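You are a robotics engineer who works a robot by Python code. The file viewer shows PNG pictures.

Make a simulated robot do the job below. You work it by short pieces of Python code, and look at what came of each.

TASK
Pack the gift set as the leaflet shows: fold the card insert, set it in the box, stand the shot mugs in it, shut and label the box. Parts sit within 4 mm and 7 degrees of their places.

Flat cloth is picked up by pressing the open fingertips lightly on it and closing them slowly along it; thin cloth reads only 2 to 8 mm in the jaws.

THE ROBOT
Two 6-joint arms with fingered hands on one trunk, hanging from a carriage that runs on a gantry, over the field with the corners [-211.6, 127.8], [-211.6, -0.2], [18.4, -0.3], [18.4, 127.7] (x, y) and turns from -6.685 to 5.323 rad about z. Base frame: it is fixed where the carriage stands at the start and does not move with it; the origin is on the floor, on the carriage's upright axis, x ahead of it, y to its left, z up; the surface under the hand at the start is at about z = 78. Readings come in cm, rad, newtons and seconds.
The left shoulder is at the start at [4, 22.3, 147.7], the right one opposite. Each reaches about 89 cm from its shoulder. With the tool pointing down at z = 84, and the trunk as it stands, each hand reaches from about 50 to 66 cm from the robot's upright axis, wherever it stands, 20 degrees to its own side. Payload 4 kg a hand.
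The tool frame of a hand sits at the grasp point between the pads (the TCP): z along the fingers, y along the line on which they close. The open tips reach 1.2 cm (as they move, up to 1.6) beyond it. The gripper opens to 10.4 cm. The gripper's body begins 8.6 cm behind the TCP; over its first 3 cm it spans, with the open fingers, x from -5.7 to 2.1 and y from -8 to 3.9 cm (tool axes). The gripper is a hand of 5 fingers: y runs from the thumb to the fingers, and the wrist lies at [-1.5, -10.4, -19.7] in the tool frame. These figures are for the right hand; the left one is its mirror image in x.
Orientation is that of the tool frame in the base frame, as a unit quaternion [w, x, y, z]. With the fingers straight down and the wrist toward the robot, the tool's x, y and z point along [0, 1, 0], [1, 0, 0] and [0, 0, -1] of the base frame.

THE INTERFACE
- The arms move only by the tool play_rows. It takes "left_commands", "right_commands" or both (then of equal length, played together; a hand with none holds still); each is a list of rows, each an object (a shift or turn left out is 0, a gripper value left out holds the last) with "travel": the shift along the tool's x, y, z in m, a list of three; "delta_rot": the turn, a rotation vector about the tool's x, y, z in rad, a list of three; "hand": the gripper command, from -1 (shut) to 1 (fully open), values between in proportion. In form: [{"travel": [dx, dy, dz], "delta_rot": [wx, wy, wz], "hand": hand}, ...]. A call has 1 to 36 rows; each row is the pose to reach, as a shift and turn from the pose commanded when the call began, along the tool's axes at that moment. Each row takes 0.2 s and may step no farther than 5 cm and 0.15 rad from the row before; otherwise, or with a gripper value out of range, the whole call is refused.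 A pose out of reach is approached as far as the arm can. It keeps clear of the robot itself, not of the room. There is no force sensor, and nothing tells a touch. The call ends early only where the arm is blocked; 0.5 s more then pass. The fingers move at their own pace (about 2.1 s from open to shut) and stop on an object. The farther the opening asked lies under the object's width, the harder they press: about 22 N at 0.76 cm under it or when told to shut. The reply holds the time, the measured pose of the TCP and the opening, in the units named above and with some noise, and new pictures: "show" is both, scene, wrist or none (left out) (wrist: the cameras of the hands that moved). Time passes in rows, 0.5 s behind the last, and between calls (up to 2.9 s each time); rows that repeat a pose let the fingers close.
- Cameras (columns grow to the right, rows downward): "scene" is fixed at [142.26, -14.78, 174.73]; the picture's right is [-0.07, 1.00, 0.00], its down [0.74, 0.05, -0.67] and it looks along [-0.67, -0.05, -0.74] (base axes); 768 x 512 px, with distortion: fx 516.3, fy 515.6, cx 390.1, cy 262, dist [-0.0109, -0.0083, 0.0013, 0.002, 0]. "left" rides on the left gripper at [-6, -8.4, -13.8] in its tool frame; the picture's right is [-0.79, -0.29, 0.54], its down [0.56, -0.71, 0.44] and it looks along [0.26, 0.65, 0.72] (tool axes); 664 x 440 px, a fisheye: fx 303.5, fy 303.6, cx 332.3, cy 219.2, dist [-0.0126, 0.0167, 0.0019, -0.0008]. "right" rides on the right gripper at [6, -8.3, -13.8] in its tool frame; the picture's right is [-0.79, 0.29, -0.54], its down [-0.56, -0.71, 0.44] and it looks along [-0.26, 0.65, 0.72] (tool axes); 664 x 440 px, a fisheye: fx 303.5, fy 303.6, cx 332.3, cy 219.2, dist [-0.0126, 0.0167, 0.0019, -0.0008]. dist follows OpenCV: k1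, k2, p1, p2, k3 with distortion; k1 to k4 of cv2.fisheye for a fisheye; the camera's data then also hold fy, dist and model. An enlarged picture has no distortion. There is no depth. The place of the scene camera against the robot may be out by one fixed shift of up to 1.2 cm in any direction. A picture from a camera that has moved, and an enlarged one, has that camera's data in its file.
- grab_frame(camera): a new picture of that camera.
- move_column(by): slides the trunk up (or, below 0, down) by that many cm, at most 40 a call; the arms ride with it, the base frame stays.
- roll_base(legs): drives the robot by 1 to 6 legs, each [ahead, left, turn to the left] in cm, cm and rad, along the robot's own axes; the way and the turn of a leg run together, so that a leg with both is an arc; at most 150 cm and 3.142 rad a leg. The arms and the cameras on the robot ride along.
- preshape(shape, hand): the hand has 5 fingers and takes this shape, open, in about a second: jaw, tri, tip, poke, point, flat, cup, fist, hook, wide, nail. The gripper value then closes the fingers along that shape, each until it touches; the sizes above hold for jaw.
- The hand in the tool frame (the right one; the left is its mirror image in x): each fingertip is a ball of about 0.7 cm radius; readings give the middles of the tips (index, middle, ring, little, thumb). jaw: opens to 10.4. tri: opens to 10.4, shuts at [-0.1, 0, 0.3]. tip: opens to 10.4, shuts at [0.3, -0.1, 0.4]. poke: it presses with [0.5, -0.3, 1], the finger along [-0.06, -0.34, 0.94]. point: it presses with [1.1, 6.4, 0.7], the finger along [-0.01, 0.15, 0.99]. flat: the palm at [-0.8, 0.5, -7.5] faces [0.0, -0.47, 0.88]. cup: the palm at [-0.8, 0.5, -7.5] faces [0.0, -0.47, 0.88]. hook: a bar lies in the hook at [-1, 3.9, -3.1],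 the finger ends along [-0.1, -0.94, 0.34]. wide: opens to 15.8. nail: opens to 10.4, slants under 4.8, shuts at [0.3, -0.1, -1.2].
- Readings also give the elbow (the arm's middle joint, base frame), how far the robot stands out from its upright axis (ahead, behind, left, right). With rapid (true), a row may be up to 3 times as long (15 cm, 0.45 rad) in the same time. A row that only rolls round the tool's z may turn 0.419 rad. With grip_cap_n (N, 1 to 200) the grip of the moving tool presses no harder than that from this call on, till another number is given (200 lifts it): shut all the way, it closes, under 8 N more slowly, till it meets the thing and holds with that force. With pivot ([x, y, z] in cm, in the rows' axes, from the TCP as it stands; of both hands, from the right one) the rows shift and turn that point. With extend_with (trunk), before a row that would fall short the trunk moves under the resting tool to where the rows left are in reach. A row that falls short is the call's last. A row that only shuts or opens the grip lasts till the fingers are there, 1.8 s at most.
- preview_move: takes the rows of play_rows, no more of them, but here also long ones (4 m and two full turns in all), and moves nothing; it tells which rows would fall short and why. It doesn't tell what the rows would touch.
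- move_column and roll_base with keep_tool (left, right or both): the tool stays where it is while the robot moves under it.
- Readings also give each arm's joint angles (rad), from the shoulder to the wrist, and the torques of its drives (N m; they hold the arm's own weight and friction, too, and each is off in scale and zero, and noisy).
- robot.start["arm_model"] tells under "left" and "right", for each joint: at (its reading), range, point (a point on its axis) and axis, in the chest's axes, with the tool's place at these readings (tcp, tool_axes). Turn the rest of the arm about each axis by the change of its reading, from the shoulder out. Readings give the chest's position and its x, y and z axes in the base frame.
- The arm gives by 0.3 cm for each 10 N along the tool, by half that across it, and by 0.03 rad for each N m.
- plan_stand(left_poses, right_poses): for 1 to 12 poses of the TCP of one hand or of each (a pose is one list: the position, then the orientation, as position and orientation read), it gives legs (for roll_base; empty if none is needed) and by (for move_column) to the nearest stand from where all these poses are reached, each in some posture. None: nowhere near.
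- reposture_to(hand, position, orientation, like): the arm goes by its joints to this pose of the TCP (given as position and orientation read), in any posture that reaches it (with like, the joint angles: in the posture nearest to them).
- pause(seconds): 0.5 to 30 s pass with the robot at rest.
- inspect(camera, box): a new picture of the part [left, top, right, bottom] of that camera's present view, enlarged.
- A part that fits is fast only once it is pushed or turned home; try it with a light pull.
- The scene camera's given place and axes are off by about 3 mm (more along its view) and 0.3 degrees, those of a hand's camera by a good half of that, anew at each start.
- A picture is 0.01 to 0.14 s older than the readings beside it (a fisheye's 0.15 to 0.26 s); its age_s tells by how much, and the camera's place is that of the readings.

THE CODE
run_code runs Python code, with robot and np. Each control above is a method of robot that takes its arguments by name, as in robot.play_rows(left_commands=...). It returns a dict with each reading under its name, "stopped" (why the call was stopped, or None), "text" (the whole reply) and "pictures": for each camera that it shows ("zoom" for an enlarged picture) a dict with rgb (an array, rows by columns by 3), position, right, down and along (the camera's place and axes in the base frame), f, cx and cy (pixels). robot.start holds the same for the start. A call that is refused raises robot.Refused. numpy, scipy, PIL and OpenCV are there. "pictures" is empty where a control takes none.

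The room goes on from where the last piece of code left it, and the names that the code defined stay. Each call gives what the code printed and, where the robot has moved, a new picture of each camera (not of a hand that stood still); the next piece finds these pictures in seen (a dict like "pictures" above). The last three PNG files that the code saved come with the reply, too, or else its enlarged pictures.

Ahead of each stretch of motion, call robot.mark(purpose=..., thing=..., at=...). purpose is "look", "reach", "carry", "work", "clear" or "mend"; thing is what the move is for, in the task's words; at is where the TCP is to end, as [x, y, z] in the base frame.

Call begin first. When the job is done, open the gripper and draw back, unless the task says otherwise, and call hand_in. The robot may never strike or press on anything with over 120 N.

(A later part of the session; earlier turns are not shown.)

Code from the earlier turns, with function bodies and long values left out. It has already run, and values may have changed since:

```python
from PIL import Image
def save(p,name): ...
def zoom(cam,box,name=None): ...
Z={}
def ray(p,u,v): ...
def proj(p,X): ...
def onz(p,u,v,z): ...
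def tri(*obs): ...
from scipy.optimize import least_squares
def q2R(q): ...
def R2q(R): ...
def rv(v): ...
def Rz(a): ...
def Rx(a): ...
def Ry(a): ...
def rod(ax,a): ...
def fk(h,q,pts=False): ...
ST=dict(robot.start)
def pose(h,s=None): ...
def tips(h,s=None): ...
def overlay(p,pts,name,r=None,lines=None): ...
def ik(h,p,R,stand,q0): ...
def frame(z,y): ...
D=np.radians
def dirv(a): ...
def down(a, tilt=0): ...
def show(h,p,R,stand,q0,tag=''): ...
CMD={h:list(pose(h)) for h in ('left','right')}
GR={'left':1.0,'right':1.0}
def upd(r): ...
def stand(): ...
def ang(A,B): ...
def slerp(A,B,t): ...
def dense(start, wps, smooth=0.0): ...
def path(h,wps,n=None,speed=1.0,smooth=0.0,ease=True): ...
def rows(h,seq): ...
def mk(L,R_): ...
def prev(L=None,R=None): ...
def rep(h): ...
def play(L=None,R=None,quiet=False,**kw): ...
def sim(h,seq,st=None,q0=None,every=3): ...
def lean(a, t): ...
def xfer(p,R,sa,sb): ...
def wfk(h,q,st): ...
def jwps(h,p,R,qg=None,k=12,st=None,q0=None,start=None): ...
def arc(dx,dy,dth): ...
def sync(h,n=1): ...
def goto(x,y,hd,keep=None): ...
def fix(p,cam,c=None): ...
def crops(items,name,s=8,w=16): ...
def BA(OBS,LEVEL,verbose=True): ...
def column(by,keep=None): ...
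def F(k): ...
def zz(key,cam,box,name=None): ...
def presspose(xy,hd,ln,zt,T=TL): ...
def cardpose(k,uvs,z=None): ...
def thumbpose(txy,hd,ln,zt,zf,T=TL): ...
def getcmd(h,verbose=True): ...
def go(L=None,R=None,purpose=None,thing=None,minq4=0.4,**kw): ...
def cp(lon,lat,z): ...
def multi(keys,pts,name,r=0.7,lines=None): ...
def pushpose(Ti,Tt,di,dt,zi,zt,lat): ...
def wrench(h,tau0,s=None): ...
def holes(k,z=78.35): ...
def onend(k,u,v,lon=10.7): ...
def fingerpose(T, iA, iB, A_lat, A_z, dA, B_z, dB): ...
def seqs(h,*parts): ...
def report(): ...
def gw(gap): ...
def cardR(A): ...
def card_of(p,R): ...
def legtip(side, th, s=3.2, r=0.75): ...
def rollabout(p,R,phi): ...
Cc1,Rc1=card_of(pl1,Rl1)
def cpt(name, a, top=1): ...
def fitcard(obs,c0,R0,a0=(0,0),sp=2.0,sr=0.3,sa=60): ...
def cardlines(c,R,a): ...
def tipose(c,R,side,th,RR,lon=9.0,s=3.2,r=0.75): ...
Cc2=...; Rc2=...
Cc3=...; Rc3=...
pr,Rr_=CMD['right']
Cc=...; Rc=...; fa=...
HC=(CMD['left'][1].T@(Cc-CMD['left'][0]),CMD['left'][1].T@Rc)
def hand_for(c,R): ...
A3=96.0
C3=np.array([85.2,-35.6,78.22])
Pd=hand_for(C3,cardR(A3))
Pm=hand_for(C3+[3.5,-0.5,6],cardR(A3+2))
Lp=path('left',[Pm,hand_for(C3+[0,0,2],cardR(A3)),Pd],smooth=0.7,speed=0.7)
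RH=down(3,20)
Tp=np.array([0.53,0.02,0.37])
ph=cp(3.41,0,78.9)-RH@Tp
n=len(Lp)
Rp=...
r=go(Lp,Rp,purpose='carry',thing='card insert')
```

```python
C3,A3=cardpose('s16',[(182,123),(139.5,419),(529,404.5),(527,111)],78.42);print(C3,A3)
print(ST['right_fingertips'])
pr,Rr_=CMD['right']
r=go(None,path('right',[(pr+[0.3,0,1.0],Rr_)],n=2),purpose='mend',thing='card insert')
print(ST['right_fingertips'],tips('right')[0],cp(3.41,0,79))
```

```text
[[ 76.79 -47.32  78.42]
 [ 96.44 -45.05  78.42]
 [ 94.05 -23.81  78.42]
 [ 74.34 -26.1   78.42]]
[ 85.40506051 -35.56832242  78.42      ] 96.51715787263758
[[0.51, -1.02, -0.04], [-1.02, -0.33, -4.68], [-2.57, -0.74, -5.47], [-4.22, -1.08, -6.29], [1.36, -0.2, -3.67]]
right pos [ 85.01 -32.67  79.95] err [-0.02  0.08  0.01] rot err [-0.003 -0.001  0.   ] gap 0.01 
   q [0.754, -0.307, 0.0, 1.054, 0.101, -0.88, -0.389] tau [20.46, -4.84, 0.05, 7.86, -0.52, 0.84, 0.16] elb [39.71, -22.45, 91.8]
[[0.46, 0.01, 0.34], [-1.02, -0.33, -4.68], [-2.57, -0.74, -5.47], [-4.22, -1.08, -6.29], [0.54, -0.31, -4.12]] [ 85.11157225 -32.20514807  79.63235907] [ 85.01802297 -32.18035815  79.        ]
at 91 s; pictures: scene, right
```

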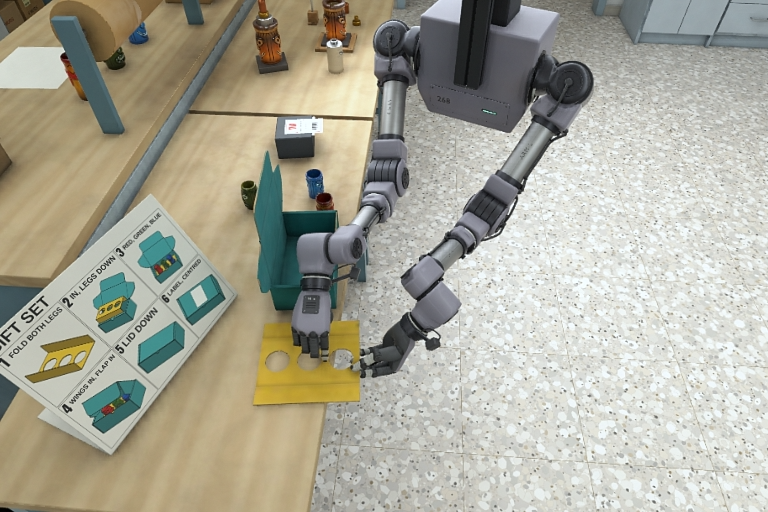

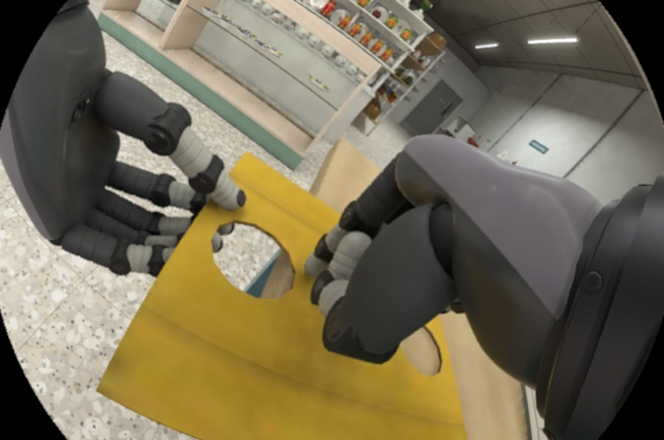

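```python
RP0=frame(dirv(A3+180),dirv(A3-90))
TW=np.array([[-1.4,8.5,-1.7],[0.98,8.62,-1.64],[3.42,8.53,-1.96],[5.99,7.84,-3.98],[-0.1,-8.5,-1.42]])
pr,Rr_=CMD['right'];pl,Rl=CMD['left']
Rp=path('right',[(pr+[-0.05,0,-1.1],Rr_)],n=2)
P2=fingerpose(TW,0,4,9.2,76.9,1.1,76.3,0.4)
Lp=[(pl,Rl,-1)]*2+[(pl,Rl,gw(3.5))]+seqs('left',([(pl,Rl,gw(3.5)),(pl-Rl[:,2]*4,Rl,gw(4.5)),(cp(14,1,77),slerp(Rl,P2[1],0.6),gw(11)),(P2[0]+dirv(A3)*3.5,P2[1],1.0),(*P2,1.0)],dict(smooth=0.6)))[1:]
Lp=[(p,R,max(g,gw(3.5)) if i>1 else g) for i,(p,R,g) in enumerate(Lp)]
sim('left',Lp)
r=go(Lp,Rp,purpose='reach',thing='card insert')
if r: report();zz('s16','scene',[240,290,400,430],'a.png');
```

```text
2 [ 86.7 -25.5  78.2] e0.0 [ 0.62 -0.26  1.17  0.28 -1.07  2.37] elb [47.  2. 88.] wr [77. -9. 90.]
   5 [ 85.3 -22.1  78.3] e0.0 [ 0.52 -0.24  1.35  0.29 -1.14  2.33] elb [45.  4. 86.] wr [75. -6. 90.]
   8 [ 85.  -21.7  77.8] e0.0 [ 0.43 -0.25  1.38  0.26 -0.92  2.01] elb [43.  5. 85.] wr [73. -5. 86.]
   11 [ 84.9 -21.6  77.2] e0.0 [ 0.38 -0.24  1.35  0.35 -0.68  1.62] elb [41.  6. 84.] wr [72. -4. 83.]
   14 [ 84.7 -22.3  76.6] e0.0 [ 0.38 -0.2   1.28  0.67 -0.47  1.05] elb [42.  7. 83.] wr [72. -4. 79.]
   17 [ 84.7 -23.9  75.9] e0.0 [ 0.44 -0.12  1.14  1.33 -0.41  0.18] elb [45.  8. 84.] wr [73. -5. 75.]
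   19 [ 85.  -27.2  75.8] e0.0 [ 0.53 -0.14  0.98  1.51 -0.39 -0.05] elb [47.  7. 86.] wr [73. -8. 75.]
left rows 20 worst 0.01 jump 0.31
PREVIEW left hand would fall short: row 9, 10, 11, 12, 13, 14, 15, 16, 17, 18, 19, 20 (row 9: the arm would meet the robot's body; short by 0.1 cm and 0.07 rad; another posture of the arm reaches the last pose; with extend_with the robot looks for a place from which the rows are in reach)
left fingertips at the last pose, as now bent (base frame): [[85.7, -27.6, 76.4], [85.6, -27.5, 74.8], [85.5, -26.9, 73.2], [85.3, -25.8, 71.4], [84.4, -27.4, 75.9]]
right fingertips at the last pose, as now bent (base frame): [[85.1, -32.2, 78.5], [83.2, -33.8, 83.1], [82.6, -35.4, 83.7], [82.2, -37.1, 84.3], [83.3, -32.2, 82.5]]
at 91 s; pictures: scene
```

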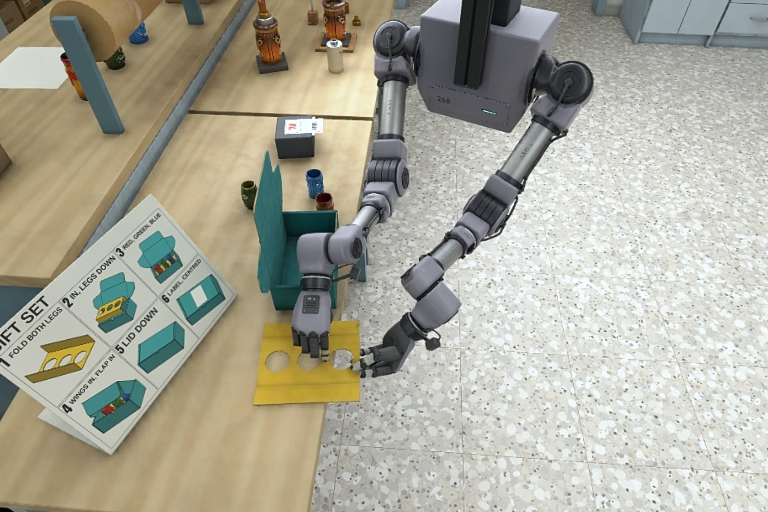

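```python
Lp=[(pl,Rl,-1)]*2+[(pl,Rl,gw(3.5))]
og=GR['left'];GR['left']=gw(3.5)
Lp+=path('left',[(pl+dirv(A3)*4+[0.5,0,0],Rl,gw(4.5)),(cp(14.5,3.5,77),Rz(D(-6))@slerp(Rl,P2[1],0.55),gw(11)),(P2[0]+dirv(A3)*3.5+[0.8,0,0],P2[1],1.0),(*P2,1.0)],smooth=0.6);GR['left']=og
sim('left',Lp)
r=go(Lp,Rp,purpose='reach',thing='card insert')
if r: report();zz('s16','scene',[240,290,400,430],'a.png');
```

```text
2 [ 86.7 -25.5  78.2] e0.0 [ 0.62 -0.26  1.17  0.28 -1.07  2.37] elb [47.  2. 88.] wr [77. -9. 90.]
   5 [ 86.9 -21.4  78. ] e0.0 [ 0.53 -0.2   1.3   0.34 -1.07  2.23] elb [46.  5. 86.] wr [76. -5. 88.]
   8 [ 87.1 -21.1  77.5] e0.0 [ 0.48 -0.18  1.29  0.42 -0.86  1.83] elb [45.  6. 85.] wr [76. -3. 85.]
   11 [ 87.1 -20.9  77. ] e0.0 [ 0.46 -0.13  1.24  0.64 -0.67  1.34] elb [45.  8. 85.] wr [76. -2. 81.]
   14 [ 86.2 -22.5  76.3] e0.0 [ 0.45 -0.14  1.18  0.94 -0.47  0.74] elb [45.  8. 84.] wr [74. -4. 78.]
   17 [ 85.2 -25.8  75.8] e0.0 [ 0.5  -0.13  1.03  1.48 -0.4  -0.  ] elb [47.  8. 85.] wr [74. -7. 75.]
   18 [ 85.  -27.2  75.8] e0.0 [ 0.53 -0.14  0.98  1.51 -0.39 -0.05] elb [47.  7. 86.] wr [73. -8. 75.]
left rows 19 worst 0.02 jump 0.31
left pos [ 85.15 -27.11  75.86] err [0.14 0.05 0.01] rot err [ 0.002 -0.004 -0.003] gap 12.65 
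   q [0.529, -0.136, 0.0, 0.979, 1.529, -0.389, -0.063] tau [18.35, -3.55, -0.43, 7.07, 0.4, -0.12, -0.11] elb [46.99, 7.06, 85.67]
right pos [ 85.21 -32.67  79.08] err [0.23 0.08 0.24] rot err [-0.002 -0.005 -0.001] gap 0.01 
   q [0.747, -0.305, 0.0, 1.042, 0.108, -0.857, -0.394] tau [16.37, -3.15, 0.03, 5.45, -0.53, -0.18, -0.02] elb [39.54, -22.44, 91.69]
[ 0.82 -2.07 -1.34 -0.03  0.06  0.15] [-0.77  0.09 -4.7  -0.06  0.04  0.08]
lat [ 7.32  7.69  7.52  7.06 -6.48] lon [ 8.14  8.24  8.59 10.48  9.25] z [76.78 74.63 72.33 69.9  76.14] [[-1.16, 6.58, -0.11], [0.97, 7.02, -0.23], [3.28, 6.92, -0.56], [5.74, 6.43, -2.41], [-0.01, -7.23, -0.38]] holder [ 85.1  -32.23  78.85] [0.45, -0.16, 0.19]
at 97 s; pictures: scene, right, left, a.png
```

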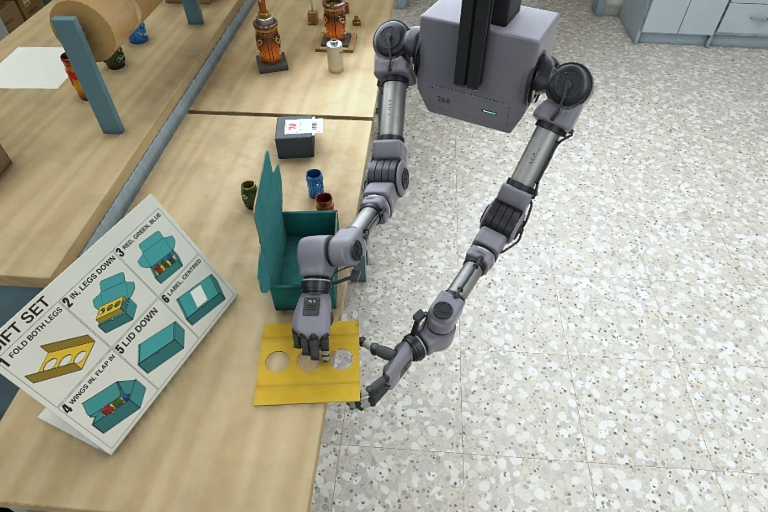

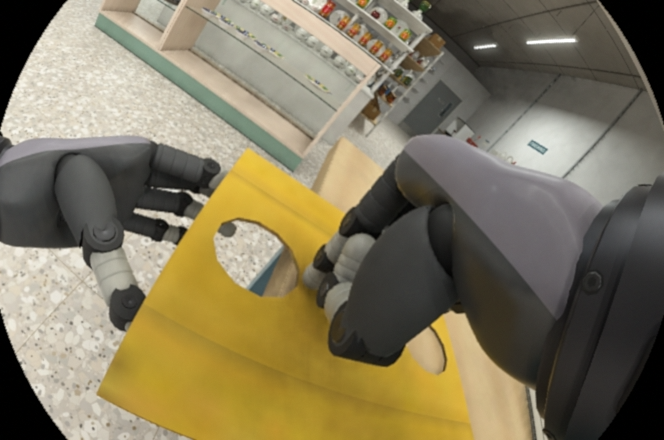

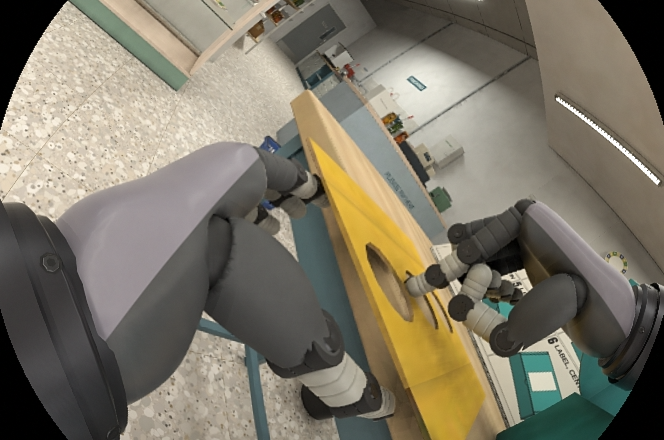

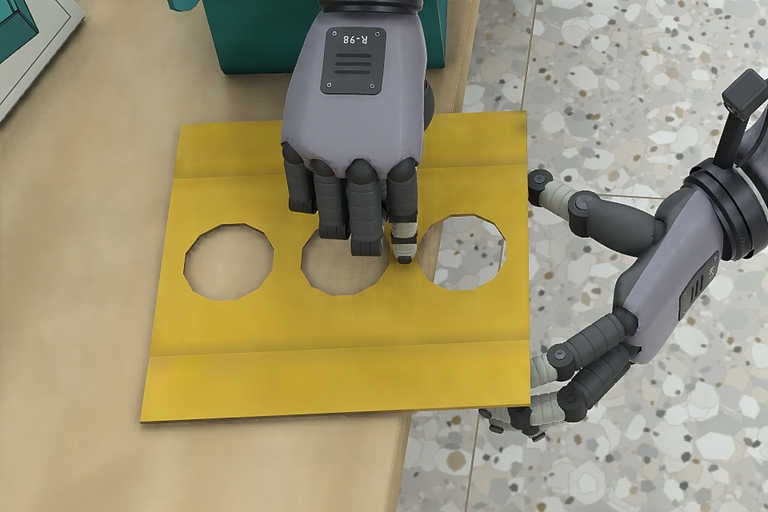

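```python
pr,Rr_=CMD['right']
Rp=path('right',[(pr+[-0.7,0.05,-2.0],Rr_)],n=4)
W=[fingerpose(TW,0,4,la,z,1.1,76.4,0.4) for la,z in[(9.25,78.0),(9.25,79.3),(8.95,80.4)]]
Lp=[(*CMD['left'],1)]*4+path('left',W,n=8)
r=go(Lp,Rp,purpose='work',thing='card insert')
if r:
    report();zz('s16','scene',[240,290,400,430],'b.png');zz('l6e','left',[260,100,440,280]);zz('l6f','left',[320,280,480,440])
    Image.fromarray(np.hstack([Z['l6e']['rgb'],Z['l6f']['rgb']])).save('a.png')
```

```text
left pos [ 85.4  -27.27  77.53] err [ 0.25 -0.12 -0.11] rot err [-0.012  0.021 -0.005] gap 15.6 
   q [0.564, -0.091, 0.0, 0.906, 1.894, -0.45, -0.517] tau [26.0, -3.87, -0.49, 12.17, 1.63, -1.76, -0.59] elb [48.47, 7.94, 86.51]
right pos [ 84.67 -32.91  79.09] err [ 0.39 -0.21  2.25] rot err [ 0.006 -0.032  0.002] gap 0.01 
   q [0.716, -0.3, 0.0, 1.087, 0.134, -0.85, -0.415] tau [-1.98, 0.54, 0.11, -6.34, -1.11, -2.89, -0.59] elb [39.05, -21.87, 90.98]
[-2.840e+00  8.800e-01  1.029e+01  3.800e-01 -6.100e-01 -1.000e-02] [ 8.020e+00 -2.030e+00 -3.409e+01 -2.600e-01 -1.600e-01  2.000e-02]
lat [ 9.35  9.69  9.97  9.79 -7.38] lon [ 9.45  9.25  9.64 11.76 10.26] z [80.05 77.7  75.31 72.71 76.33] [[-1.35, 8.59, -1.72], [1.03, 8.62, -1.54], [3.43, 8.54, -1.95], [5.96, 7.87, -4.05], [0.03, -8.51, -1.5]] holder [ 85.17 -32.31  78.79] [0.57, 0.38, 0.48]
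at 100 s; pictures: scene, right, left, b.png, a.png
```

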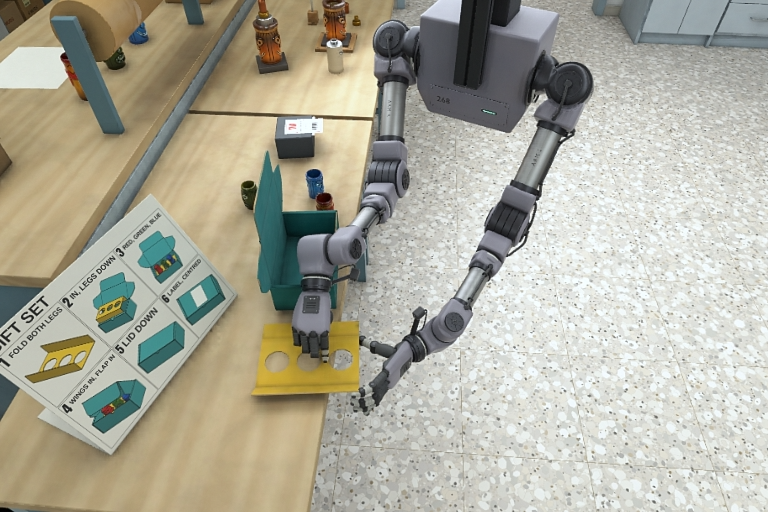

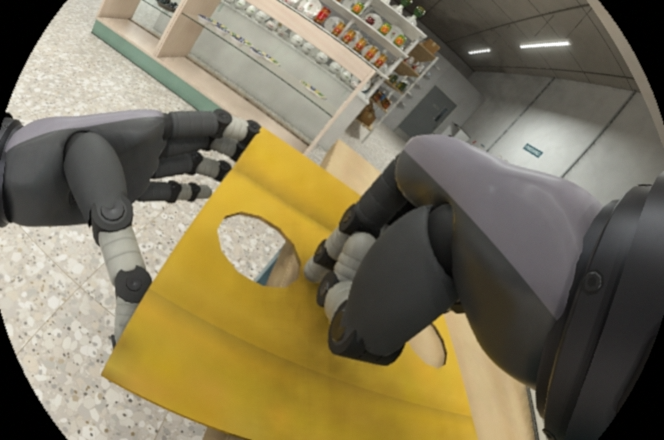

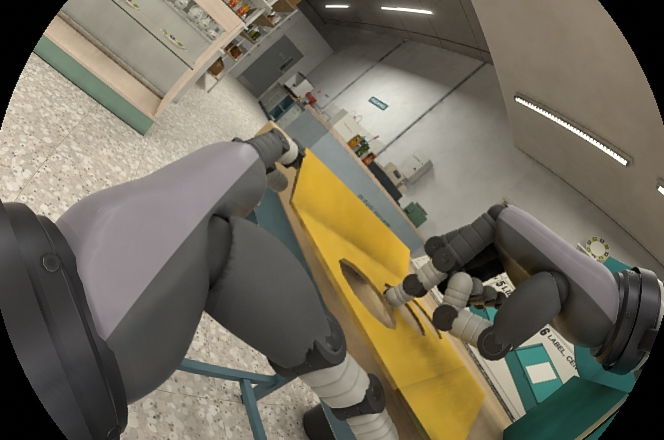

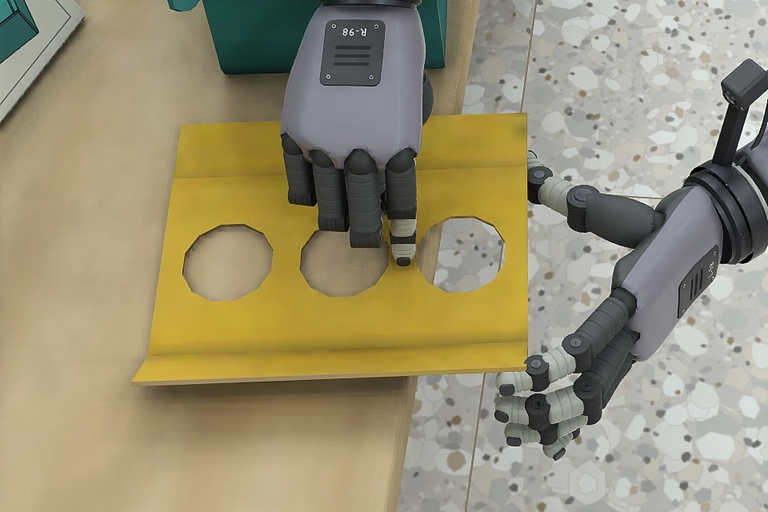

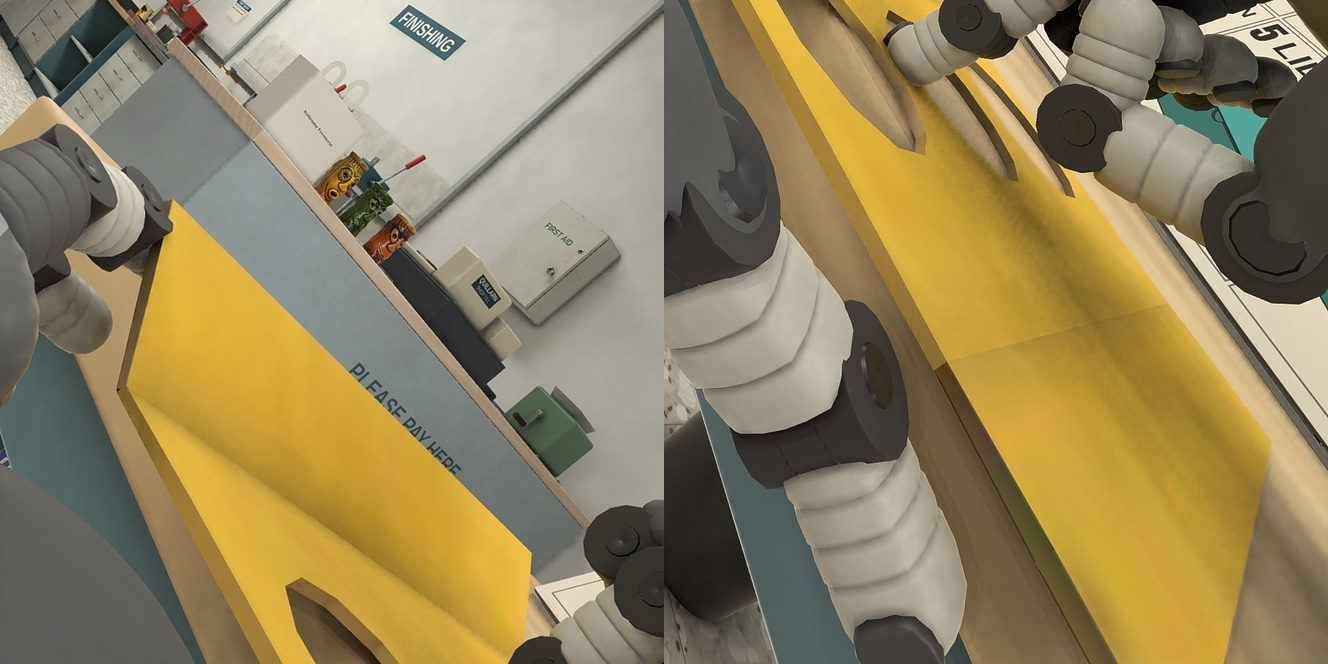

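```python
def uptip(th,s=3.3,r=0.85,comp=0.4):
    t=D(th); return 5.97+s*np.cos(t)+(r-comp)*np.sin(t), 78.22+s*np.sin(t)-(r-comp)*np.cos(t)
W=[]
for th,zt in[(55,76.4),(70,76.4),(85,76.2)]:
    la,z=uptip(th); W.append(fingerpose(TW,0,4,la,z,1.2,zt,0.4))
Lp=path('left',W,n=7);sim('left',Lp)
r=go(Lp,None,purpose='work',thing='card insert')
def look1():
    report();zz('s16','scene',[240,290,400,430],'b.png');zz('l6e','left',[240,110,440,310]);zz('r6','right',[180,90,330,240])
    Image.fromarray(np.hstack([Z['l6e']['rgb'],Z['r6']['rgb']])).save('a.png')
if r: look1()
```

```text
2 [ 84.2 -27.3  77.9] e0.0 [ 0.52 -0.11  0.98  1.86 -0.45 -0.53] elb [47.  8. 86.] wr [73. -8. 75.]
   5 [ 83.3 -27.4  78.1] e0.0 [ 0.5  -0.11  1.01  1.89 -0.46 -0.6 ] elb [47.  8. 85.] wr [72. -8. 75.]
   6 [ 83.2 -27.4  78.1] e0.0 [ 0.49 -0.11  1.02  1.89 -0.46 -0.61] elb [47.  8. 85.] wr [72. -8. 74.]
left rows 7 worst 0.02 jump 0.04
left pos [ 83.67 -27.38  78.23] err [0.52 0.05 0.15] rot err [-0.009  0.011 -0.002] gap 15.68 
   q [0.506, -0.105, 0.0, 0.995, 1.916, -0.466, -0.607] tau [19.51, -6.28, -0.49, 9.82, 1.22, -2.3, -0.61] elb [46.92, 8.03, 85.06]
[-9.51  0.43  5.64  0.26 -0.46  0.27] [ 8.840e+00 -1.570e+00 -3.338e+01 -2.700e-01 -1.500e-01  1.000e-02]
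lat [ 7.4   7.92  8.4   8.45 -8.97] lon [ 9.62  9.31  9.71 11.83 10.37] z [81.47 79.17 76.81 74.21 76.31] [[-1.33, 8.61, -1.83], [1.03, 8.62, -1.54], [3.43, 8.54, -1.95], [5.96, 7.87, -4.05], [0.03, -8.51, -1.5]] holder [ 85.23 -32.23  78.68] [0.59, 0.25, 0.49]
at 102 s; pictures: scene, left, b.png, a.png
```

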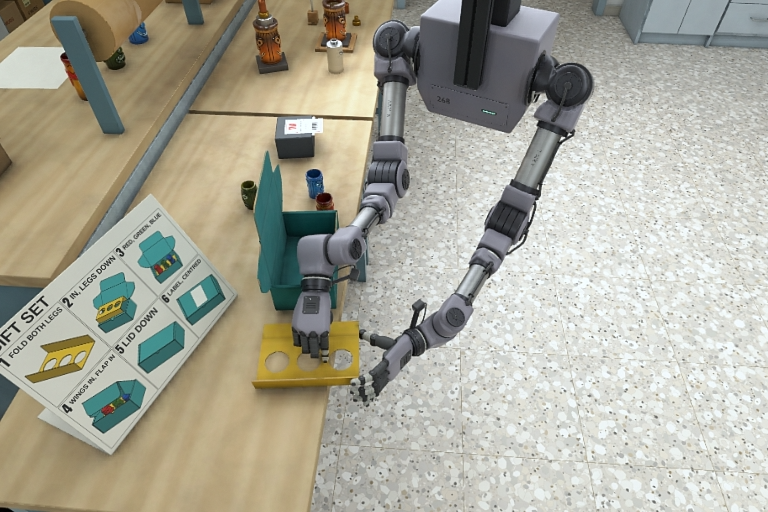

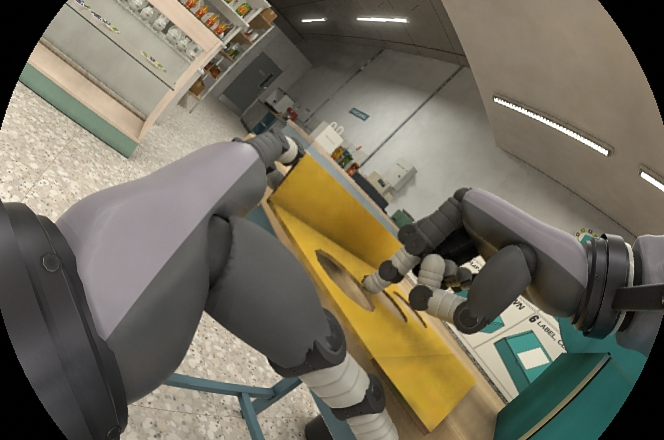

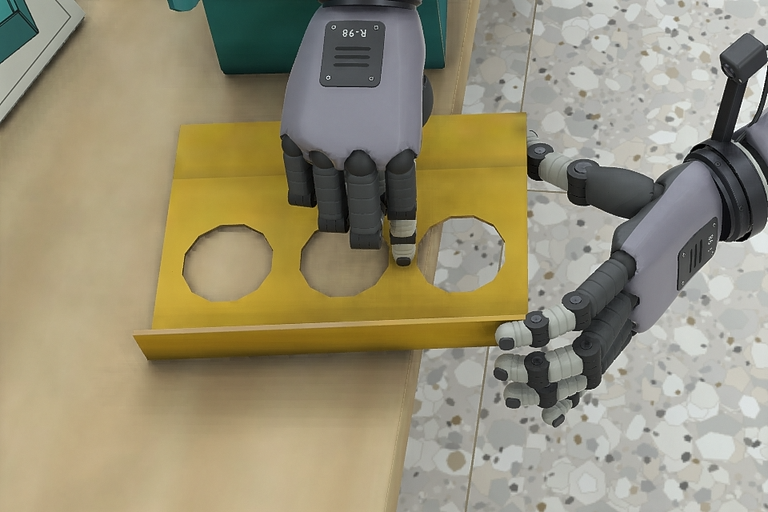

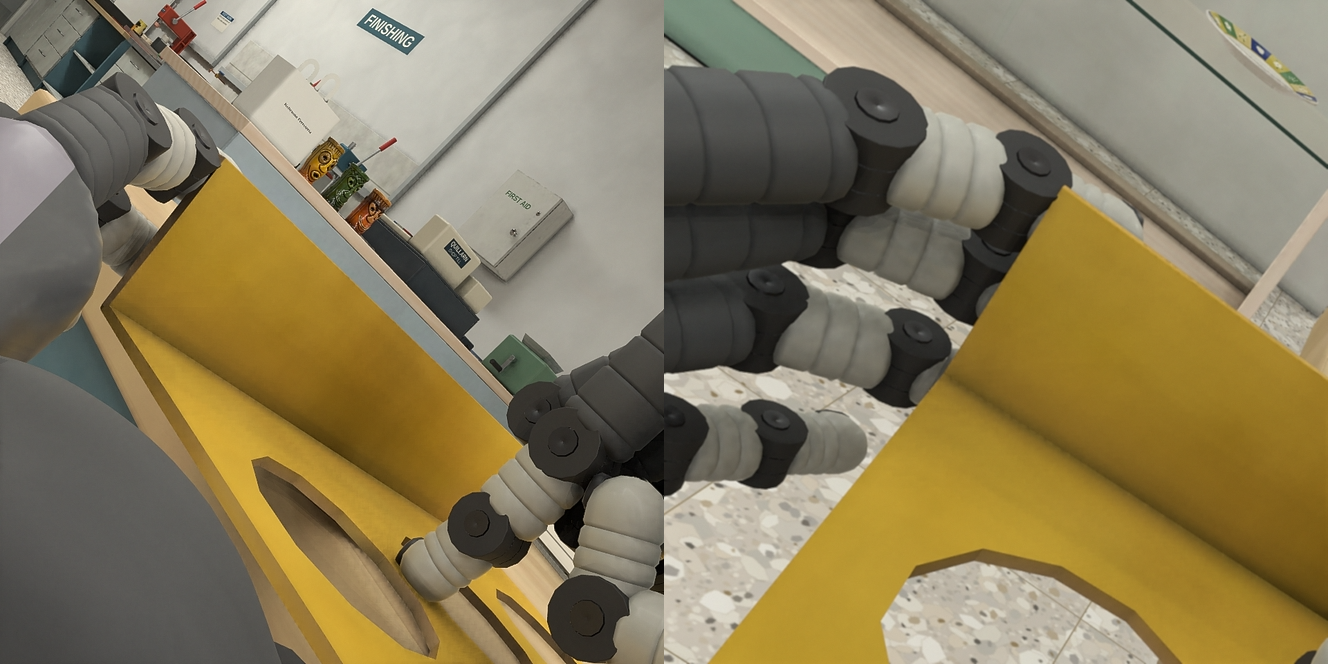

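```python
def legangle(k,uv_c,uv_o,side,lon=10.7):
    a=onend(k,*uv_c,lon);b=onend(k,*uv_o,lon);d=b-a
    return np.degrees(np.arctan2(d[1],d[0]*side)).round(1),a.round(2),b.round(2)
C3,A3=cardpose('s16',[(181,125),(141,421),(530,404.5),(526,112.5)],78.42)
print(legangle('l6e',(111,305),(225,160),1),legangle('r6',(280,375),(400,187),1))
W=[]
for th,zt in[(100,75.4),(115,74.2)]:
    la,z=uptip(th,3.2,0.85,0.55); W.append(fingerpose(TW,0,4,la,z,1.2,zt,0.4))
Lp=path('left',W,n=6);sim('left',Lp)
r=go(Lp,None,purpose='work',thing='card insert')
if r: look1()
```

```text
[[ 76.94 -47.35  78.42]
 [ 96.55 -44.93  78.42]
 [ 94.05 -23.75  78.42]
 [ 74.45 -26.15  78.42]]
(np.float64(81.6), array([ 5.62, 78.29]), array([ 6.17, 82.04])) (np.float64(80.5), array([ 8.4 , 76.95]), array([ 9.14, 81.35]))
   2 [ 82.3 -27.5  77.6] e0.0 [ 0.48 -0.11  0.99  2.02 -0.5  -0.78] elb [46.  8. 85.] wr [72. -8. 73.]
   5 [ 81.8 -27.6  77. ] e0.0 [ 0.5  -0.09  0.92  2.15 -0.55 -0.95] elb [47.  8. 85.] wr [71. -8. 72.]
left rows 6 worst 0.02 jump 0.09
left pos [ 82.52 -27.58  77.36] err [ 0.68 -0.    0.37] rot err [-0.008  0.005 -0.   ] gap 15.68 
   q [0.513, -0.087, 0.0, 0.902, 2.159, -0.553, -0.941] tau [16.78, -5.93, -0.5, 6.86, 0.7, -2.2, -0.47] elb [47.18, 8.56, 85.26]
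[-10.23   0.08   1.18   0.08  -0.28   0.17] [ 1.150e+01 -2.150e+00 -3.428e+01 -2.600e-01 -8.000e-02  3.000e-02]
lat [ 5.72  6.51  7.27  7.62 -9.92] lon [ 9.41  9.26  9.65 11.77 10.28] z [81.58 79.32 77.04 74.46 74.48] [[-1.37, 8.63, -1.67], [1.03, 8.62, -1.54], [3.43, 8.54, -1.95], [5.96, 7.87, -4.05], [0.03, -8.51, -1.5]] holder [ 85.26 -32.23  78.68] [0.59, 0.25, 0.49]
at 103 s; pictures: scene, left, b.png, a.png
```

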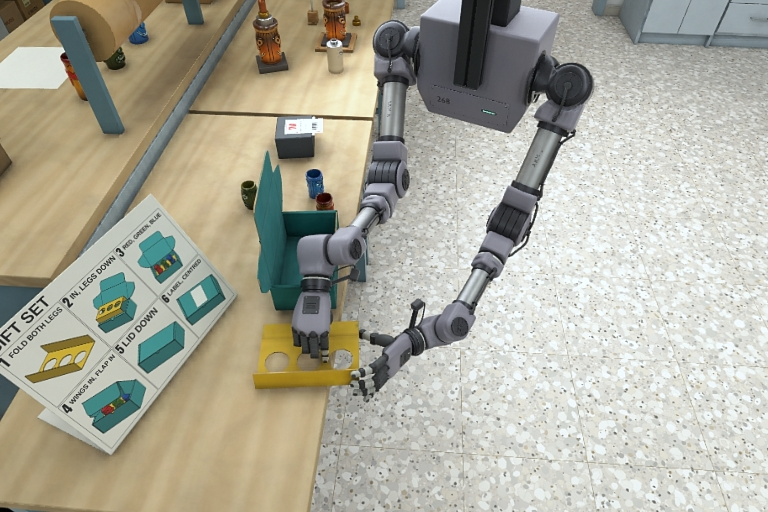

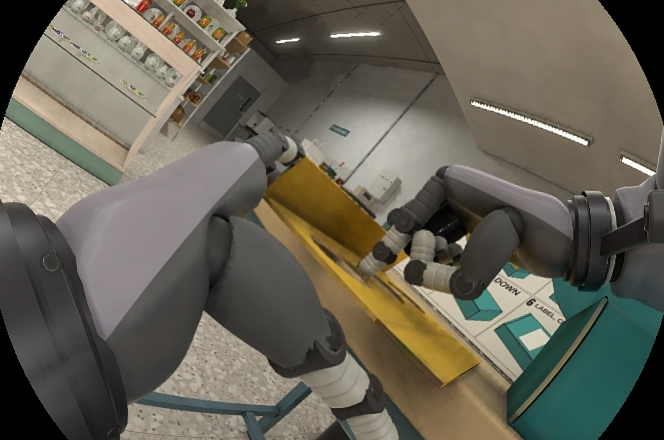

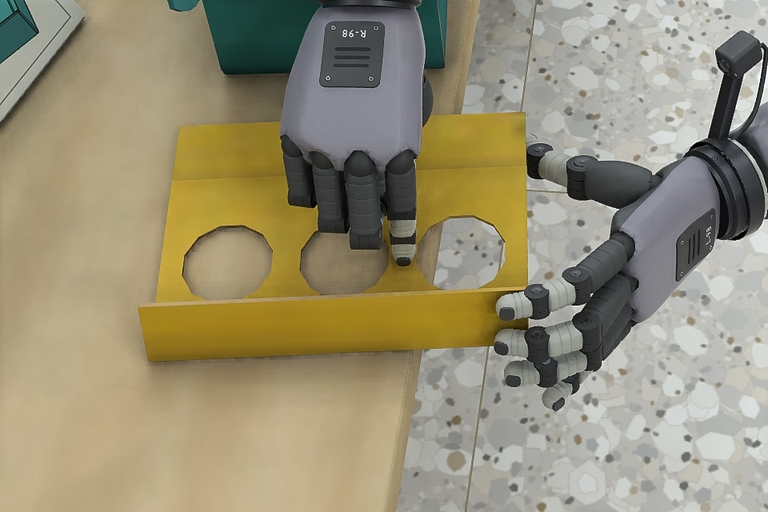

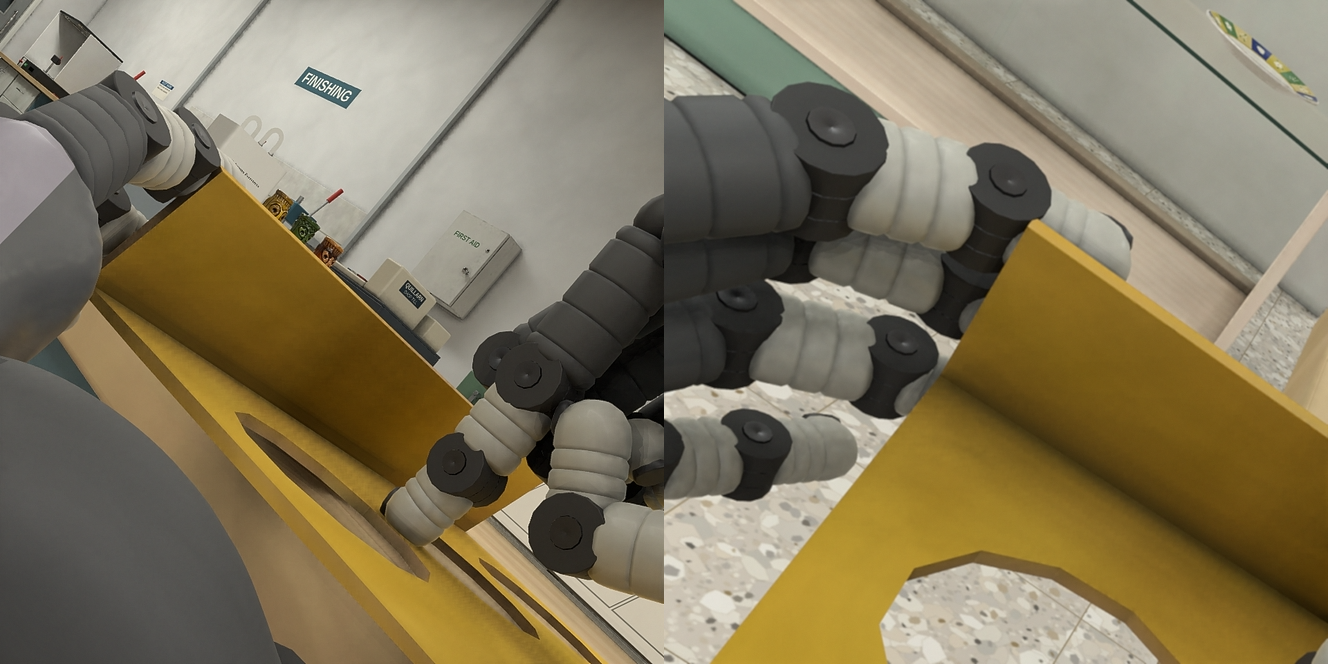

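```python
def foldfrom(k,name,uv,top=-1):
    c=np.r_[C3[:2],78.3];R=cardR(A3)
    f=lambda x: proj(F(k),c+R@cpt(name,(-x[0],-x[0]),top))-uv
    s=least_squares(f,[90.]);return s.x[0].round(1),s.fun.round(1)
print('held',foldfrom('s16','foB',(138,306.5)))
la,z=uptip(72,3.2,0.85,0); W=[fingerpose(TW,0,4,la,z+0.3,1.2,75.5,0.4)]
r=go(path('left',W,n=4),None,purpose='work',thing='card insert')
if r: look1()
```

```text
held (np.float64(107.0), array([0.2, 0.1]))
left pos [ 84.72 -27.33  78.  ] err [ 0.33 -0.05  0.35] rot err [-0.013 -0.006 -0.   ] gap 15.6 
   q [0.578, -0.072, 0.0, 0.836, 2.131, -0.534, -0.843] tau [19.66, -4.17, -0.32, 7.68, 0.85, -1.27, -0.26] elb [49.44, 8.1, 86.5]
[-3.79 -0.43  1.85  0.04 -0.14  0.02] [ 9.690e+00 -1.860e+00 -3.401e+01 -2.600e-01 -1.000e-01  3.000e-02]
lat [ 7.78  8.84  9.44  9.62 -7.88] lon [ 9.29  9.26  9.64 11.74 10.26] z [81.55 79.36 77.03 74.42 75.66] [[-1.36, 8.19, -1.52], [1.03, 8.62, -1.54], [3.43, 8.54, -1.95], [5.96, 7.87, -4.05], [0.03, -8.51, -1.5]] holder [ 85.19 -32.24  78.67] [0.59, 0.25, 0.49]
at 105 s; pictures: scene, left, b.png, a.png
```

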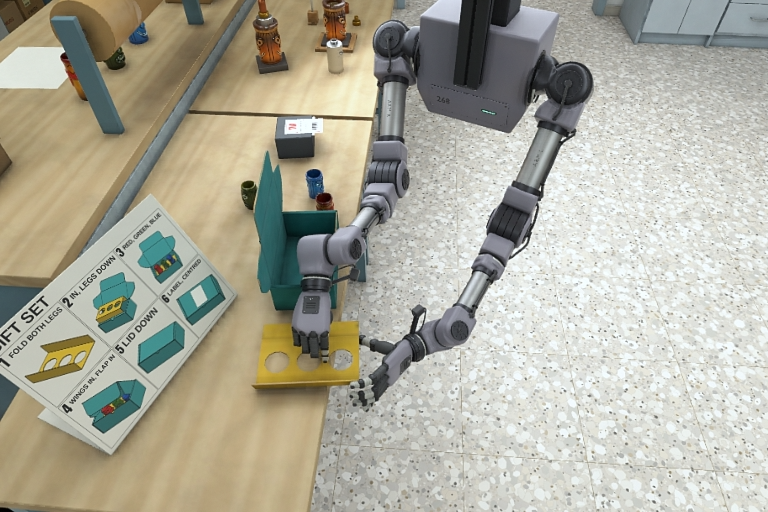

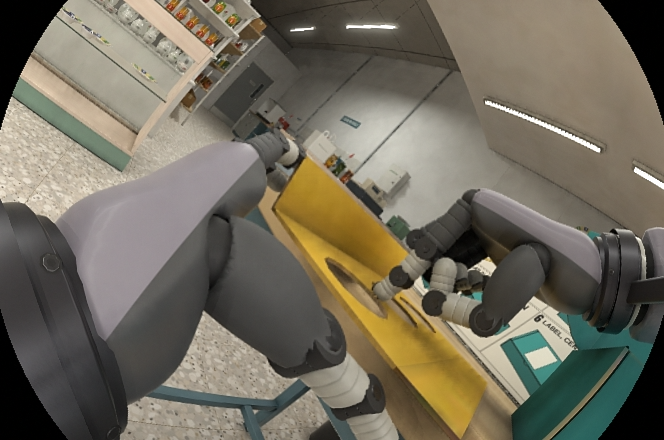

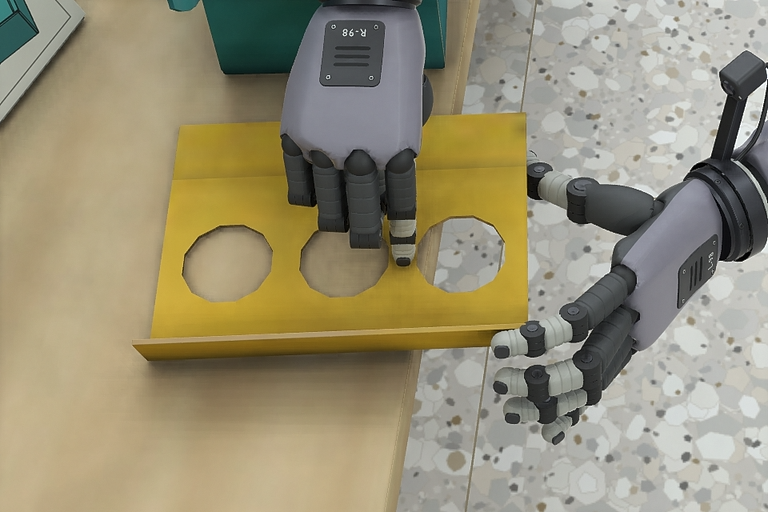

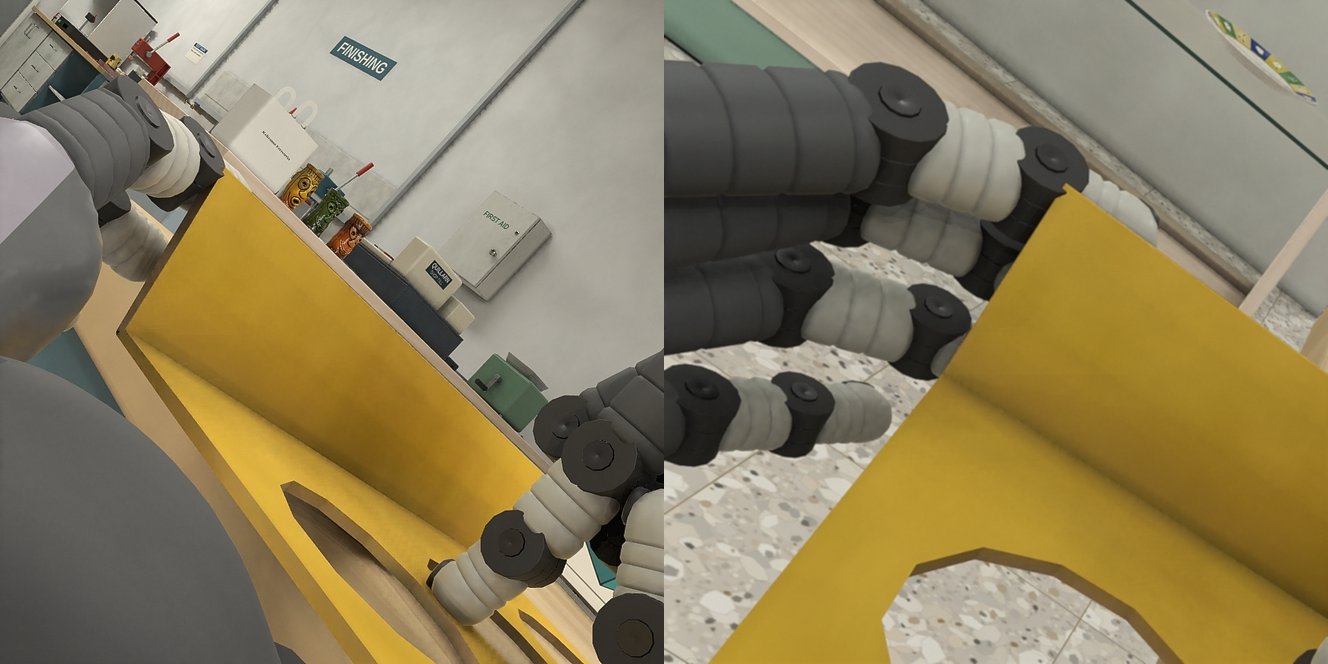

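```python
print('held',foldfrom('s16','foB',(132,345)))
la,z=uptip(45,3.3,0.85,0)
Pa=fingerpose(TW,0,4,la+0.3,z+0.3,1.0,75.8,0.4)
Pb=fingerpose(TW,0,4,9.3,79.5,-1.6,76.2,0.2)
Pc=fingerpose(TW,4,0,-9.2,76.9,0.6,77.5,-1.6)
Lp=path('left',[Pa,Pb,Pc],n=9);sim('left',Lp)
r=go(Lp,None,purpose='reach',thing='card insert')
if r: look1();zz('l7','left',[340,160,560,380],'c.png')
```

```text
held (np.float64(73.0), array([0.9, 0.1]))
   2 [ 85.5 -26.8  77.2] e0.0 [ 0.55 -0.09  0.9   2.01 -0.43 -0.66] elb [49.  8. 86.] wr [74. -8. 74.]
   5 [ 85.1 -25.7  77. ] e0.0 [ 0.44 -0.15  1.1   1.76 -0.25 -0.37] elb [45.  7. 84.] wr [71. -9. 74.]
   8 [ 83.8 -26.   76.5] e0.0 [ 0.38 -0.25  1.19  1.17 -0.2   0.21] elb [42.  5. 84.] wr [69. -9. 75.]
left rows 9 worst 0.01 jump 0.30
left pos [ 84.   -26.05  76.54] err [ 0.23 -0.01  0.08] rot err [ 0.002 -0.018 -0.001] gap 15.67 
   q [0.391, -0.23, 0.0, 1.185, 1.236, -0.204, 0.145] tau [15.77, -5.25, -0.43, 7.48, 0.12, 0.02, -0.19] elb [41.75, 5.4, 83.79]
[-6.93  2.84  0.71  0.02 -0.06  0.68] [ 10.45  -2.63 -34.34  -0.24  -0.04   0.04]
lat [ 7.97  7.99  7.82  6.86 -9.  ] lon [12.22 12.08 12.45 14.43 10.15] z [77.79 75.3  72.89 70.36 76.69] [[-1.46, 8.55, -1.66], [1.03, 8.62, -1.54], [3.43, 8.54, -1.95], [5.96, 7.87, -4.05], [0.03, -8.51, -1.5]] holder [ 85.11 -32.24  78.84] [0.61, 0.3, 0.37]
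at 108 s; pictures: scene, left, b.png, a.png, c.png
```

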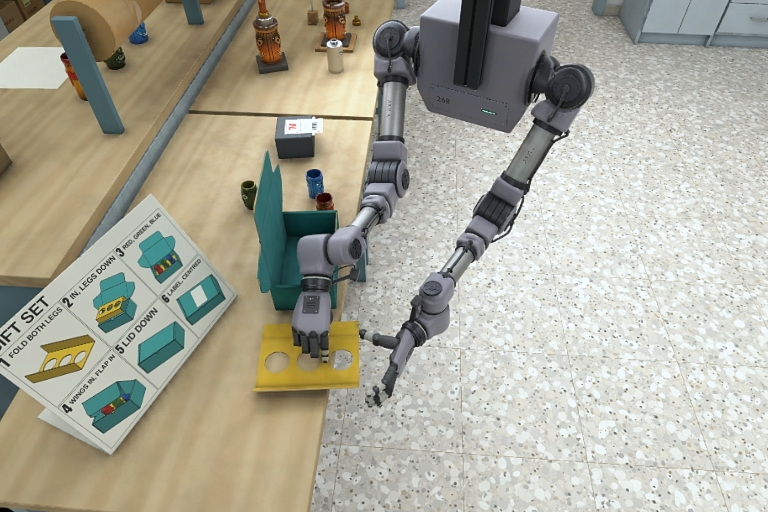

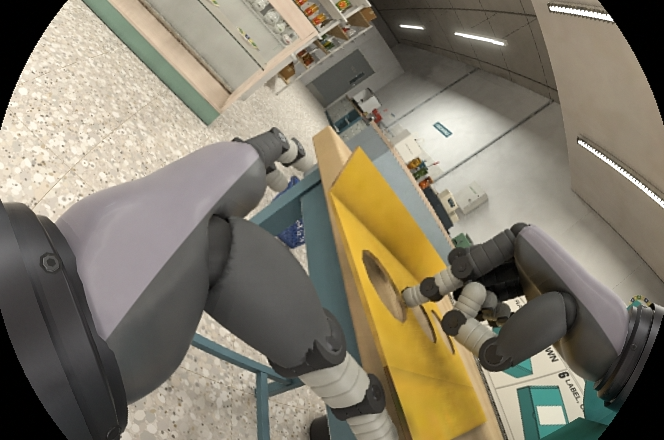

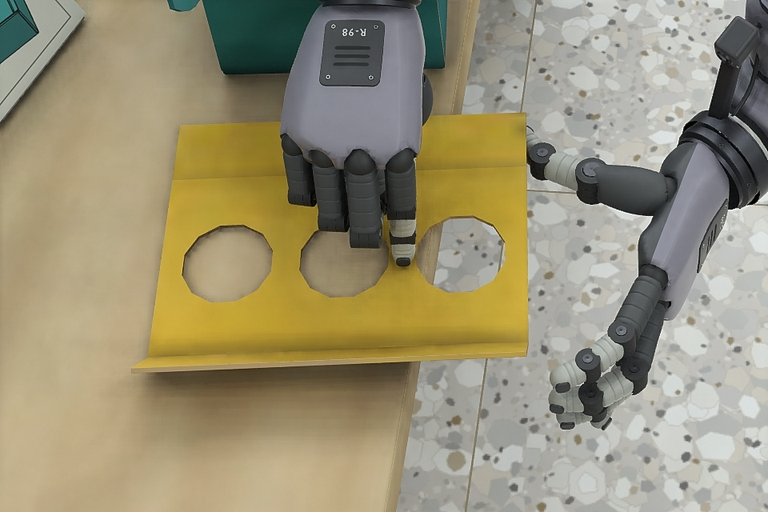

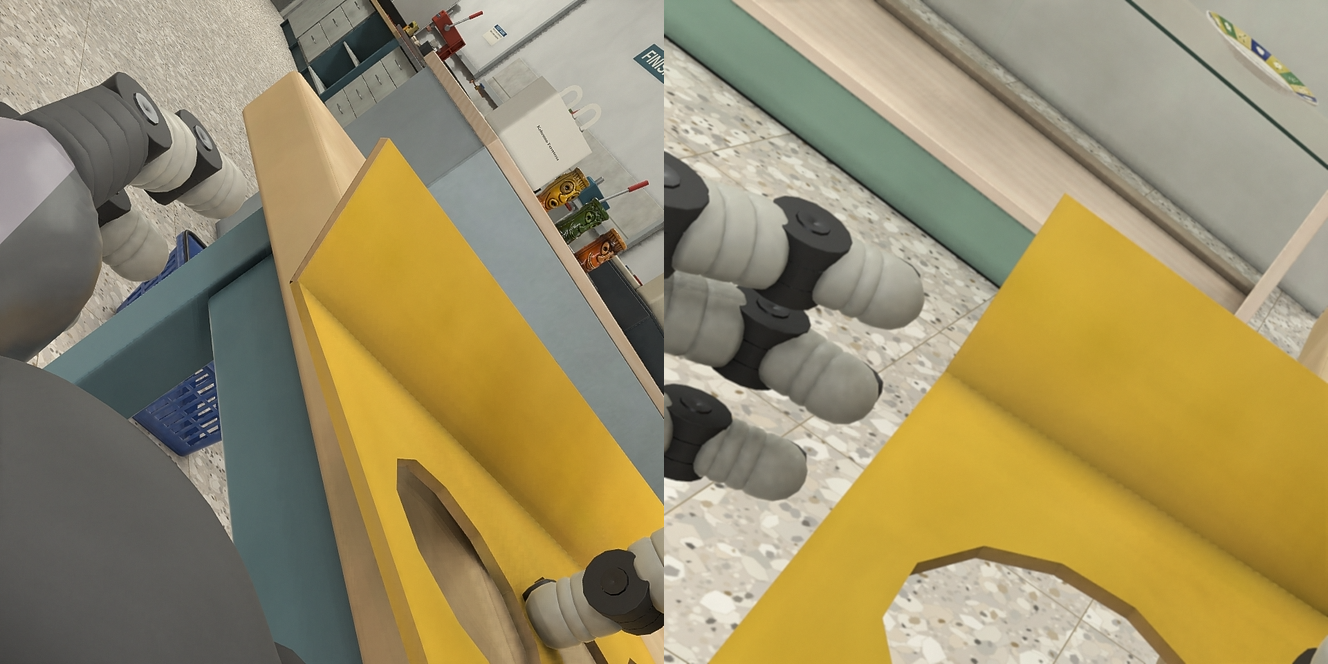

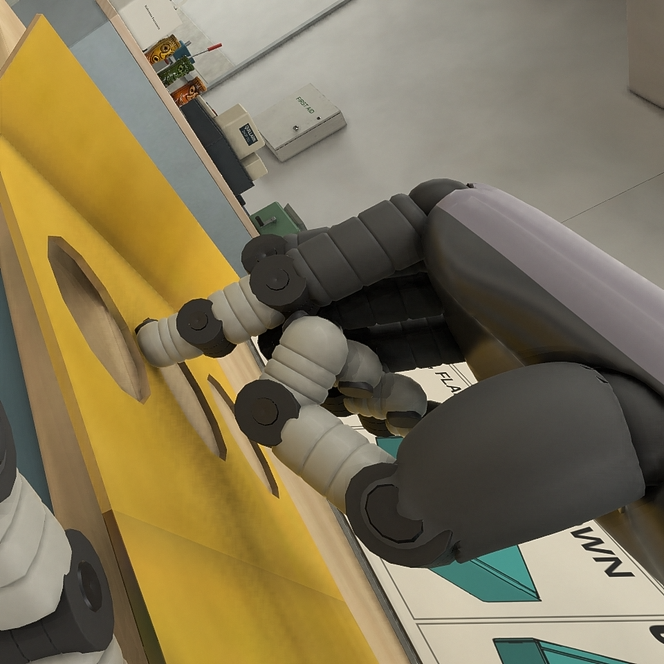

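```python
print('set',foldfrom('s16','foB',(131.5,371.5)),legangle('l6e',(298,282),(390,139),1))
for n,uv,lon in[('IP',(266,411),5.0),('IPlow',(240,430),5.0),('MCP',(392,512),6.0),('MCPlow',(350,530),6.0),('MCPlow2',(400,565),6),('PIP',(279,280),4.3),('midPIP',(265,255),2.2),('tip',(155,345),3.4)]: print(n,(onend('l7',*uv,lon)-[0,78.3]).round(2))
```

```text
set (np.float64(52.7), array([ 0.8, -0. ])) (np.float64(53.6), array([ 5.54, 78.3 ]), array([ 7.89, 81.48]))
IP [-3.88  2.58]
IPlow [-4.02  1.79]
MCP [-6.96  3.9 ]
MCPlow [-6.97  3.  ]
MCPlow2 [-7.78  3.49]
PIP [-0.62  4.64]
midPIP [1.45 4.74]
tip [-0.13  0.38]
at 108 s; pictures: none, as the robot has not moved
```

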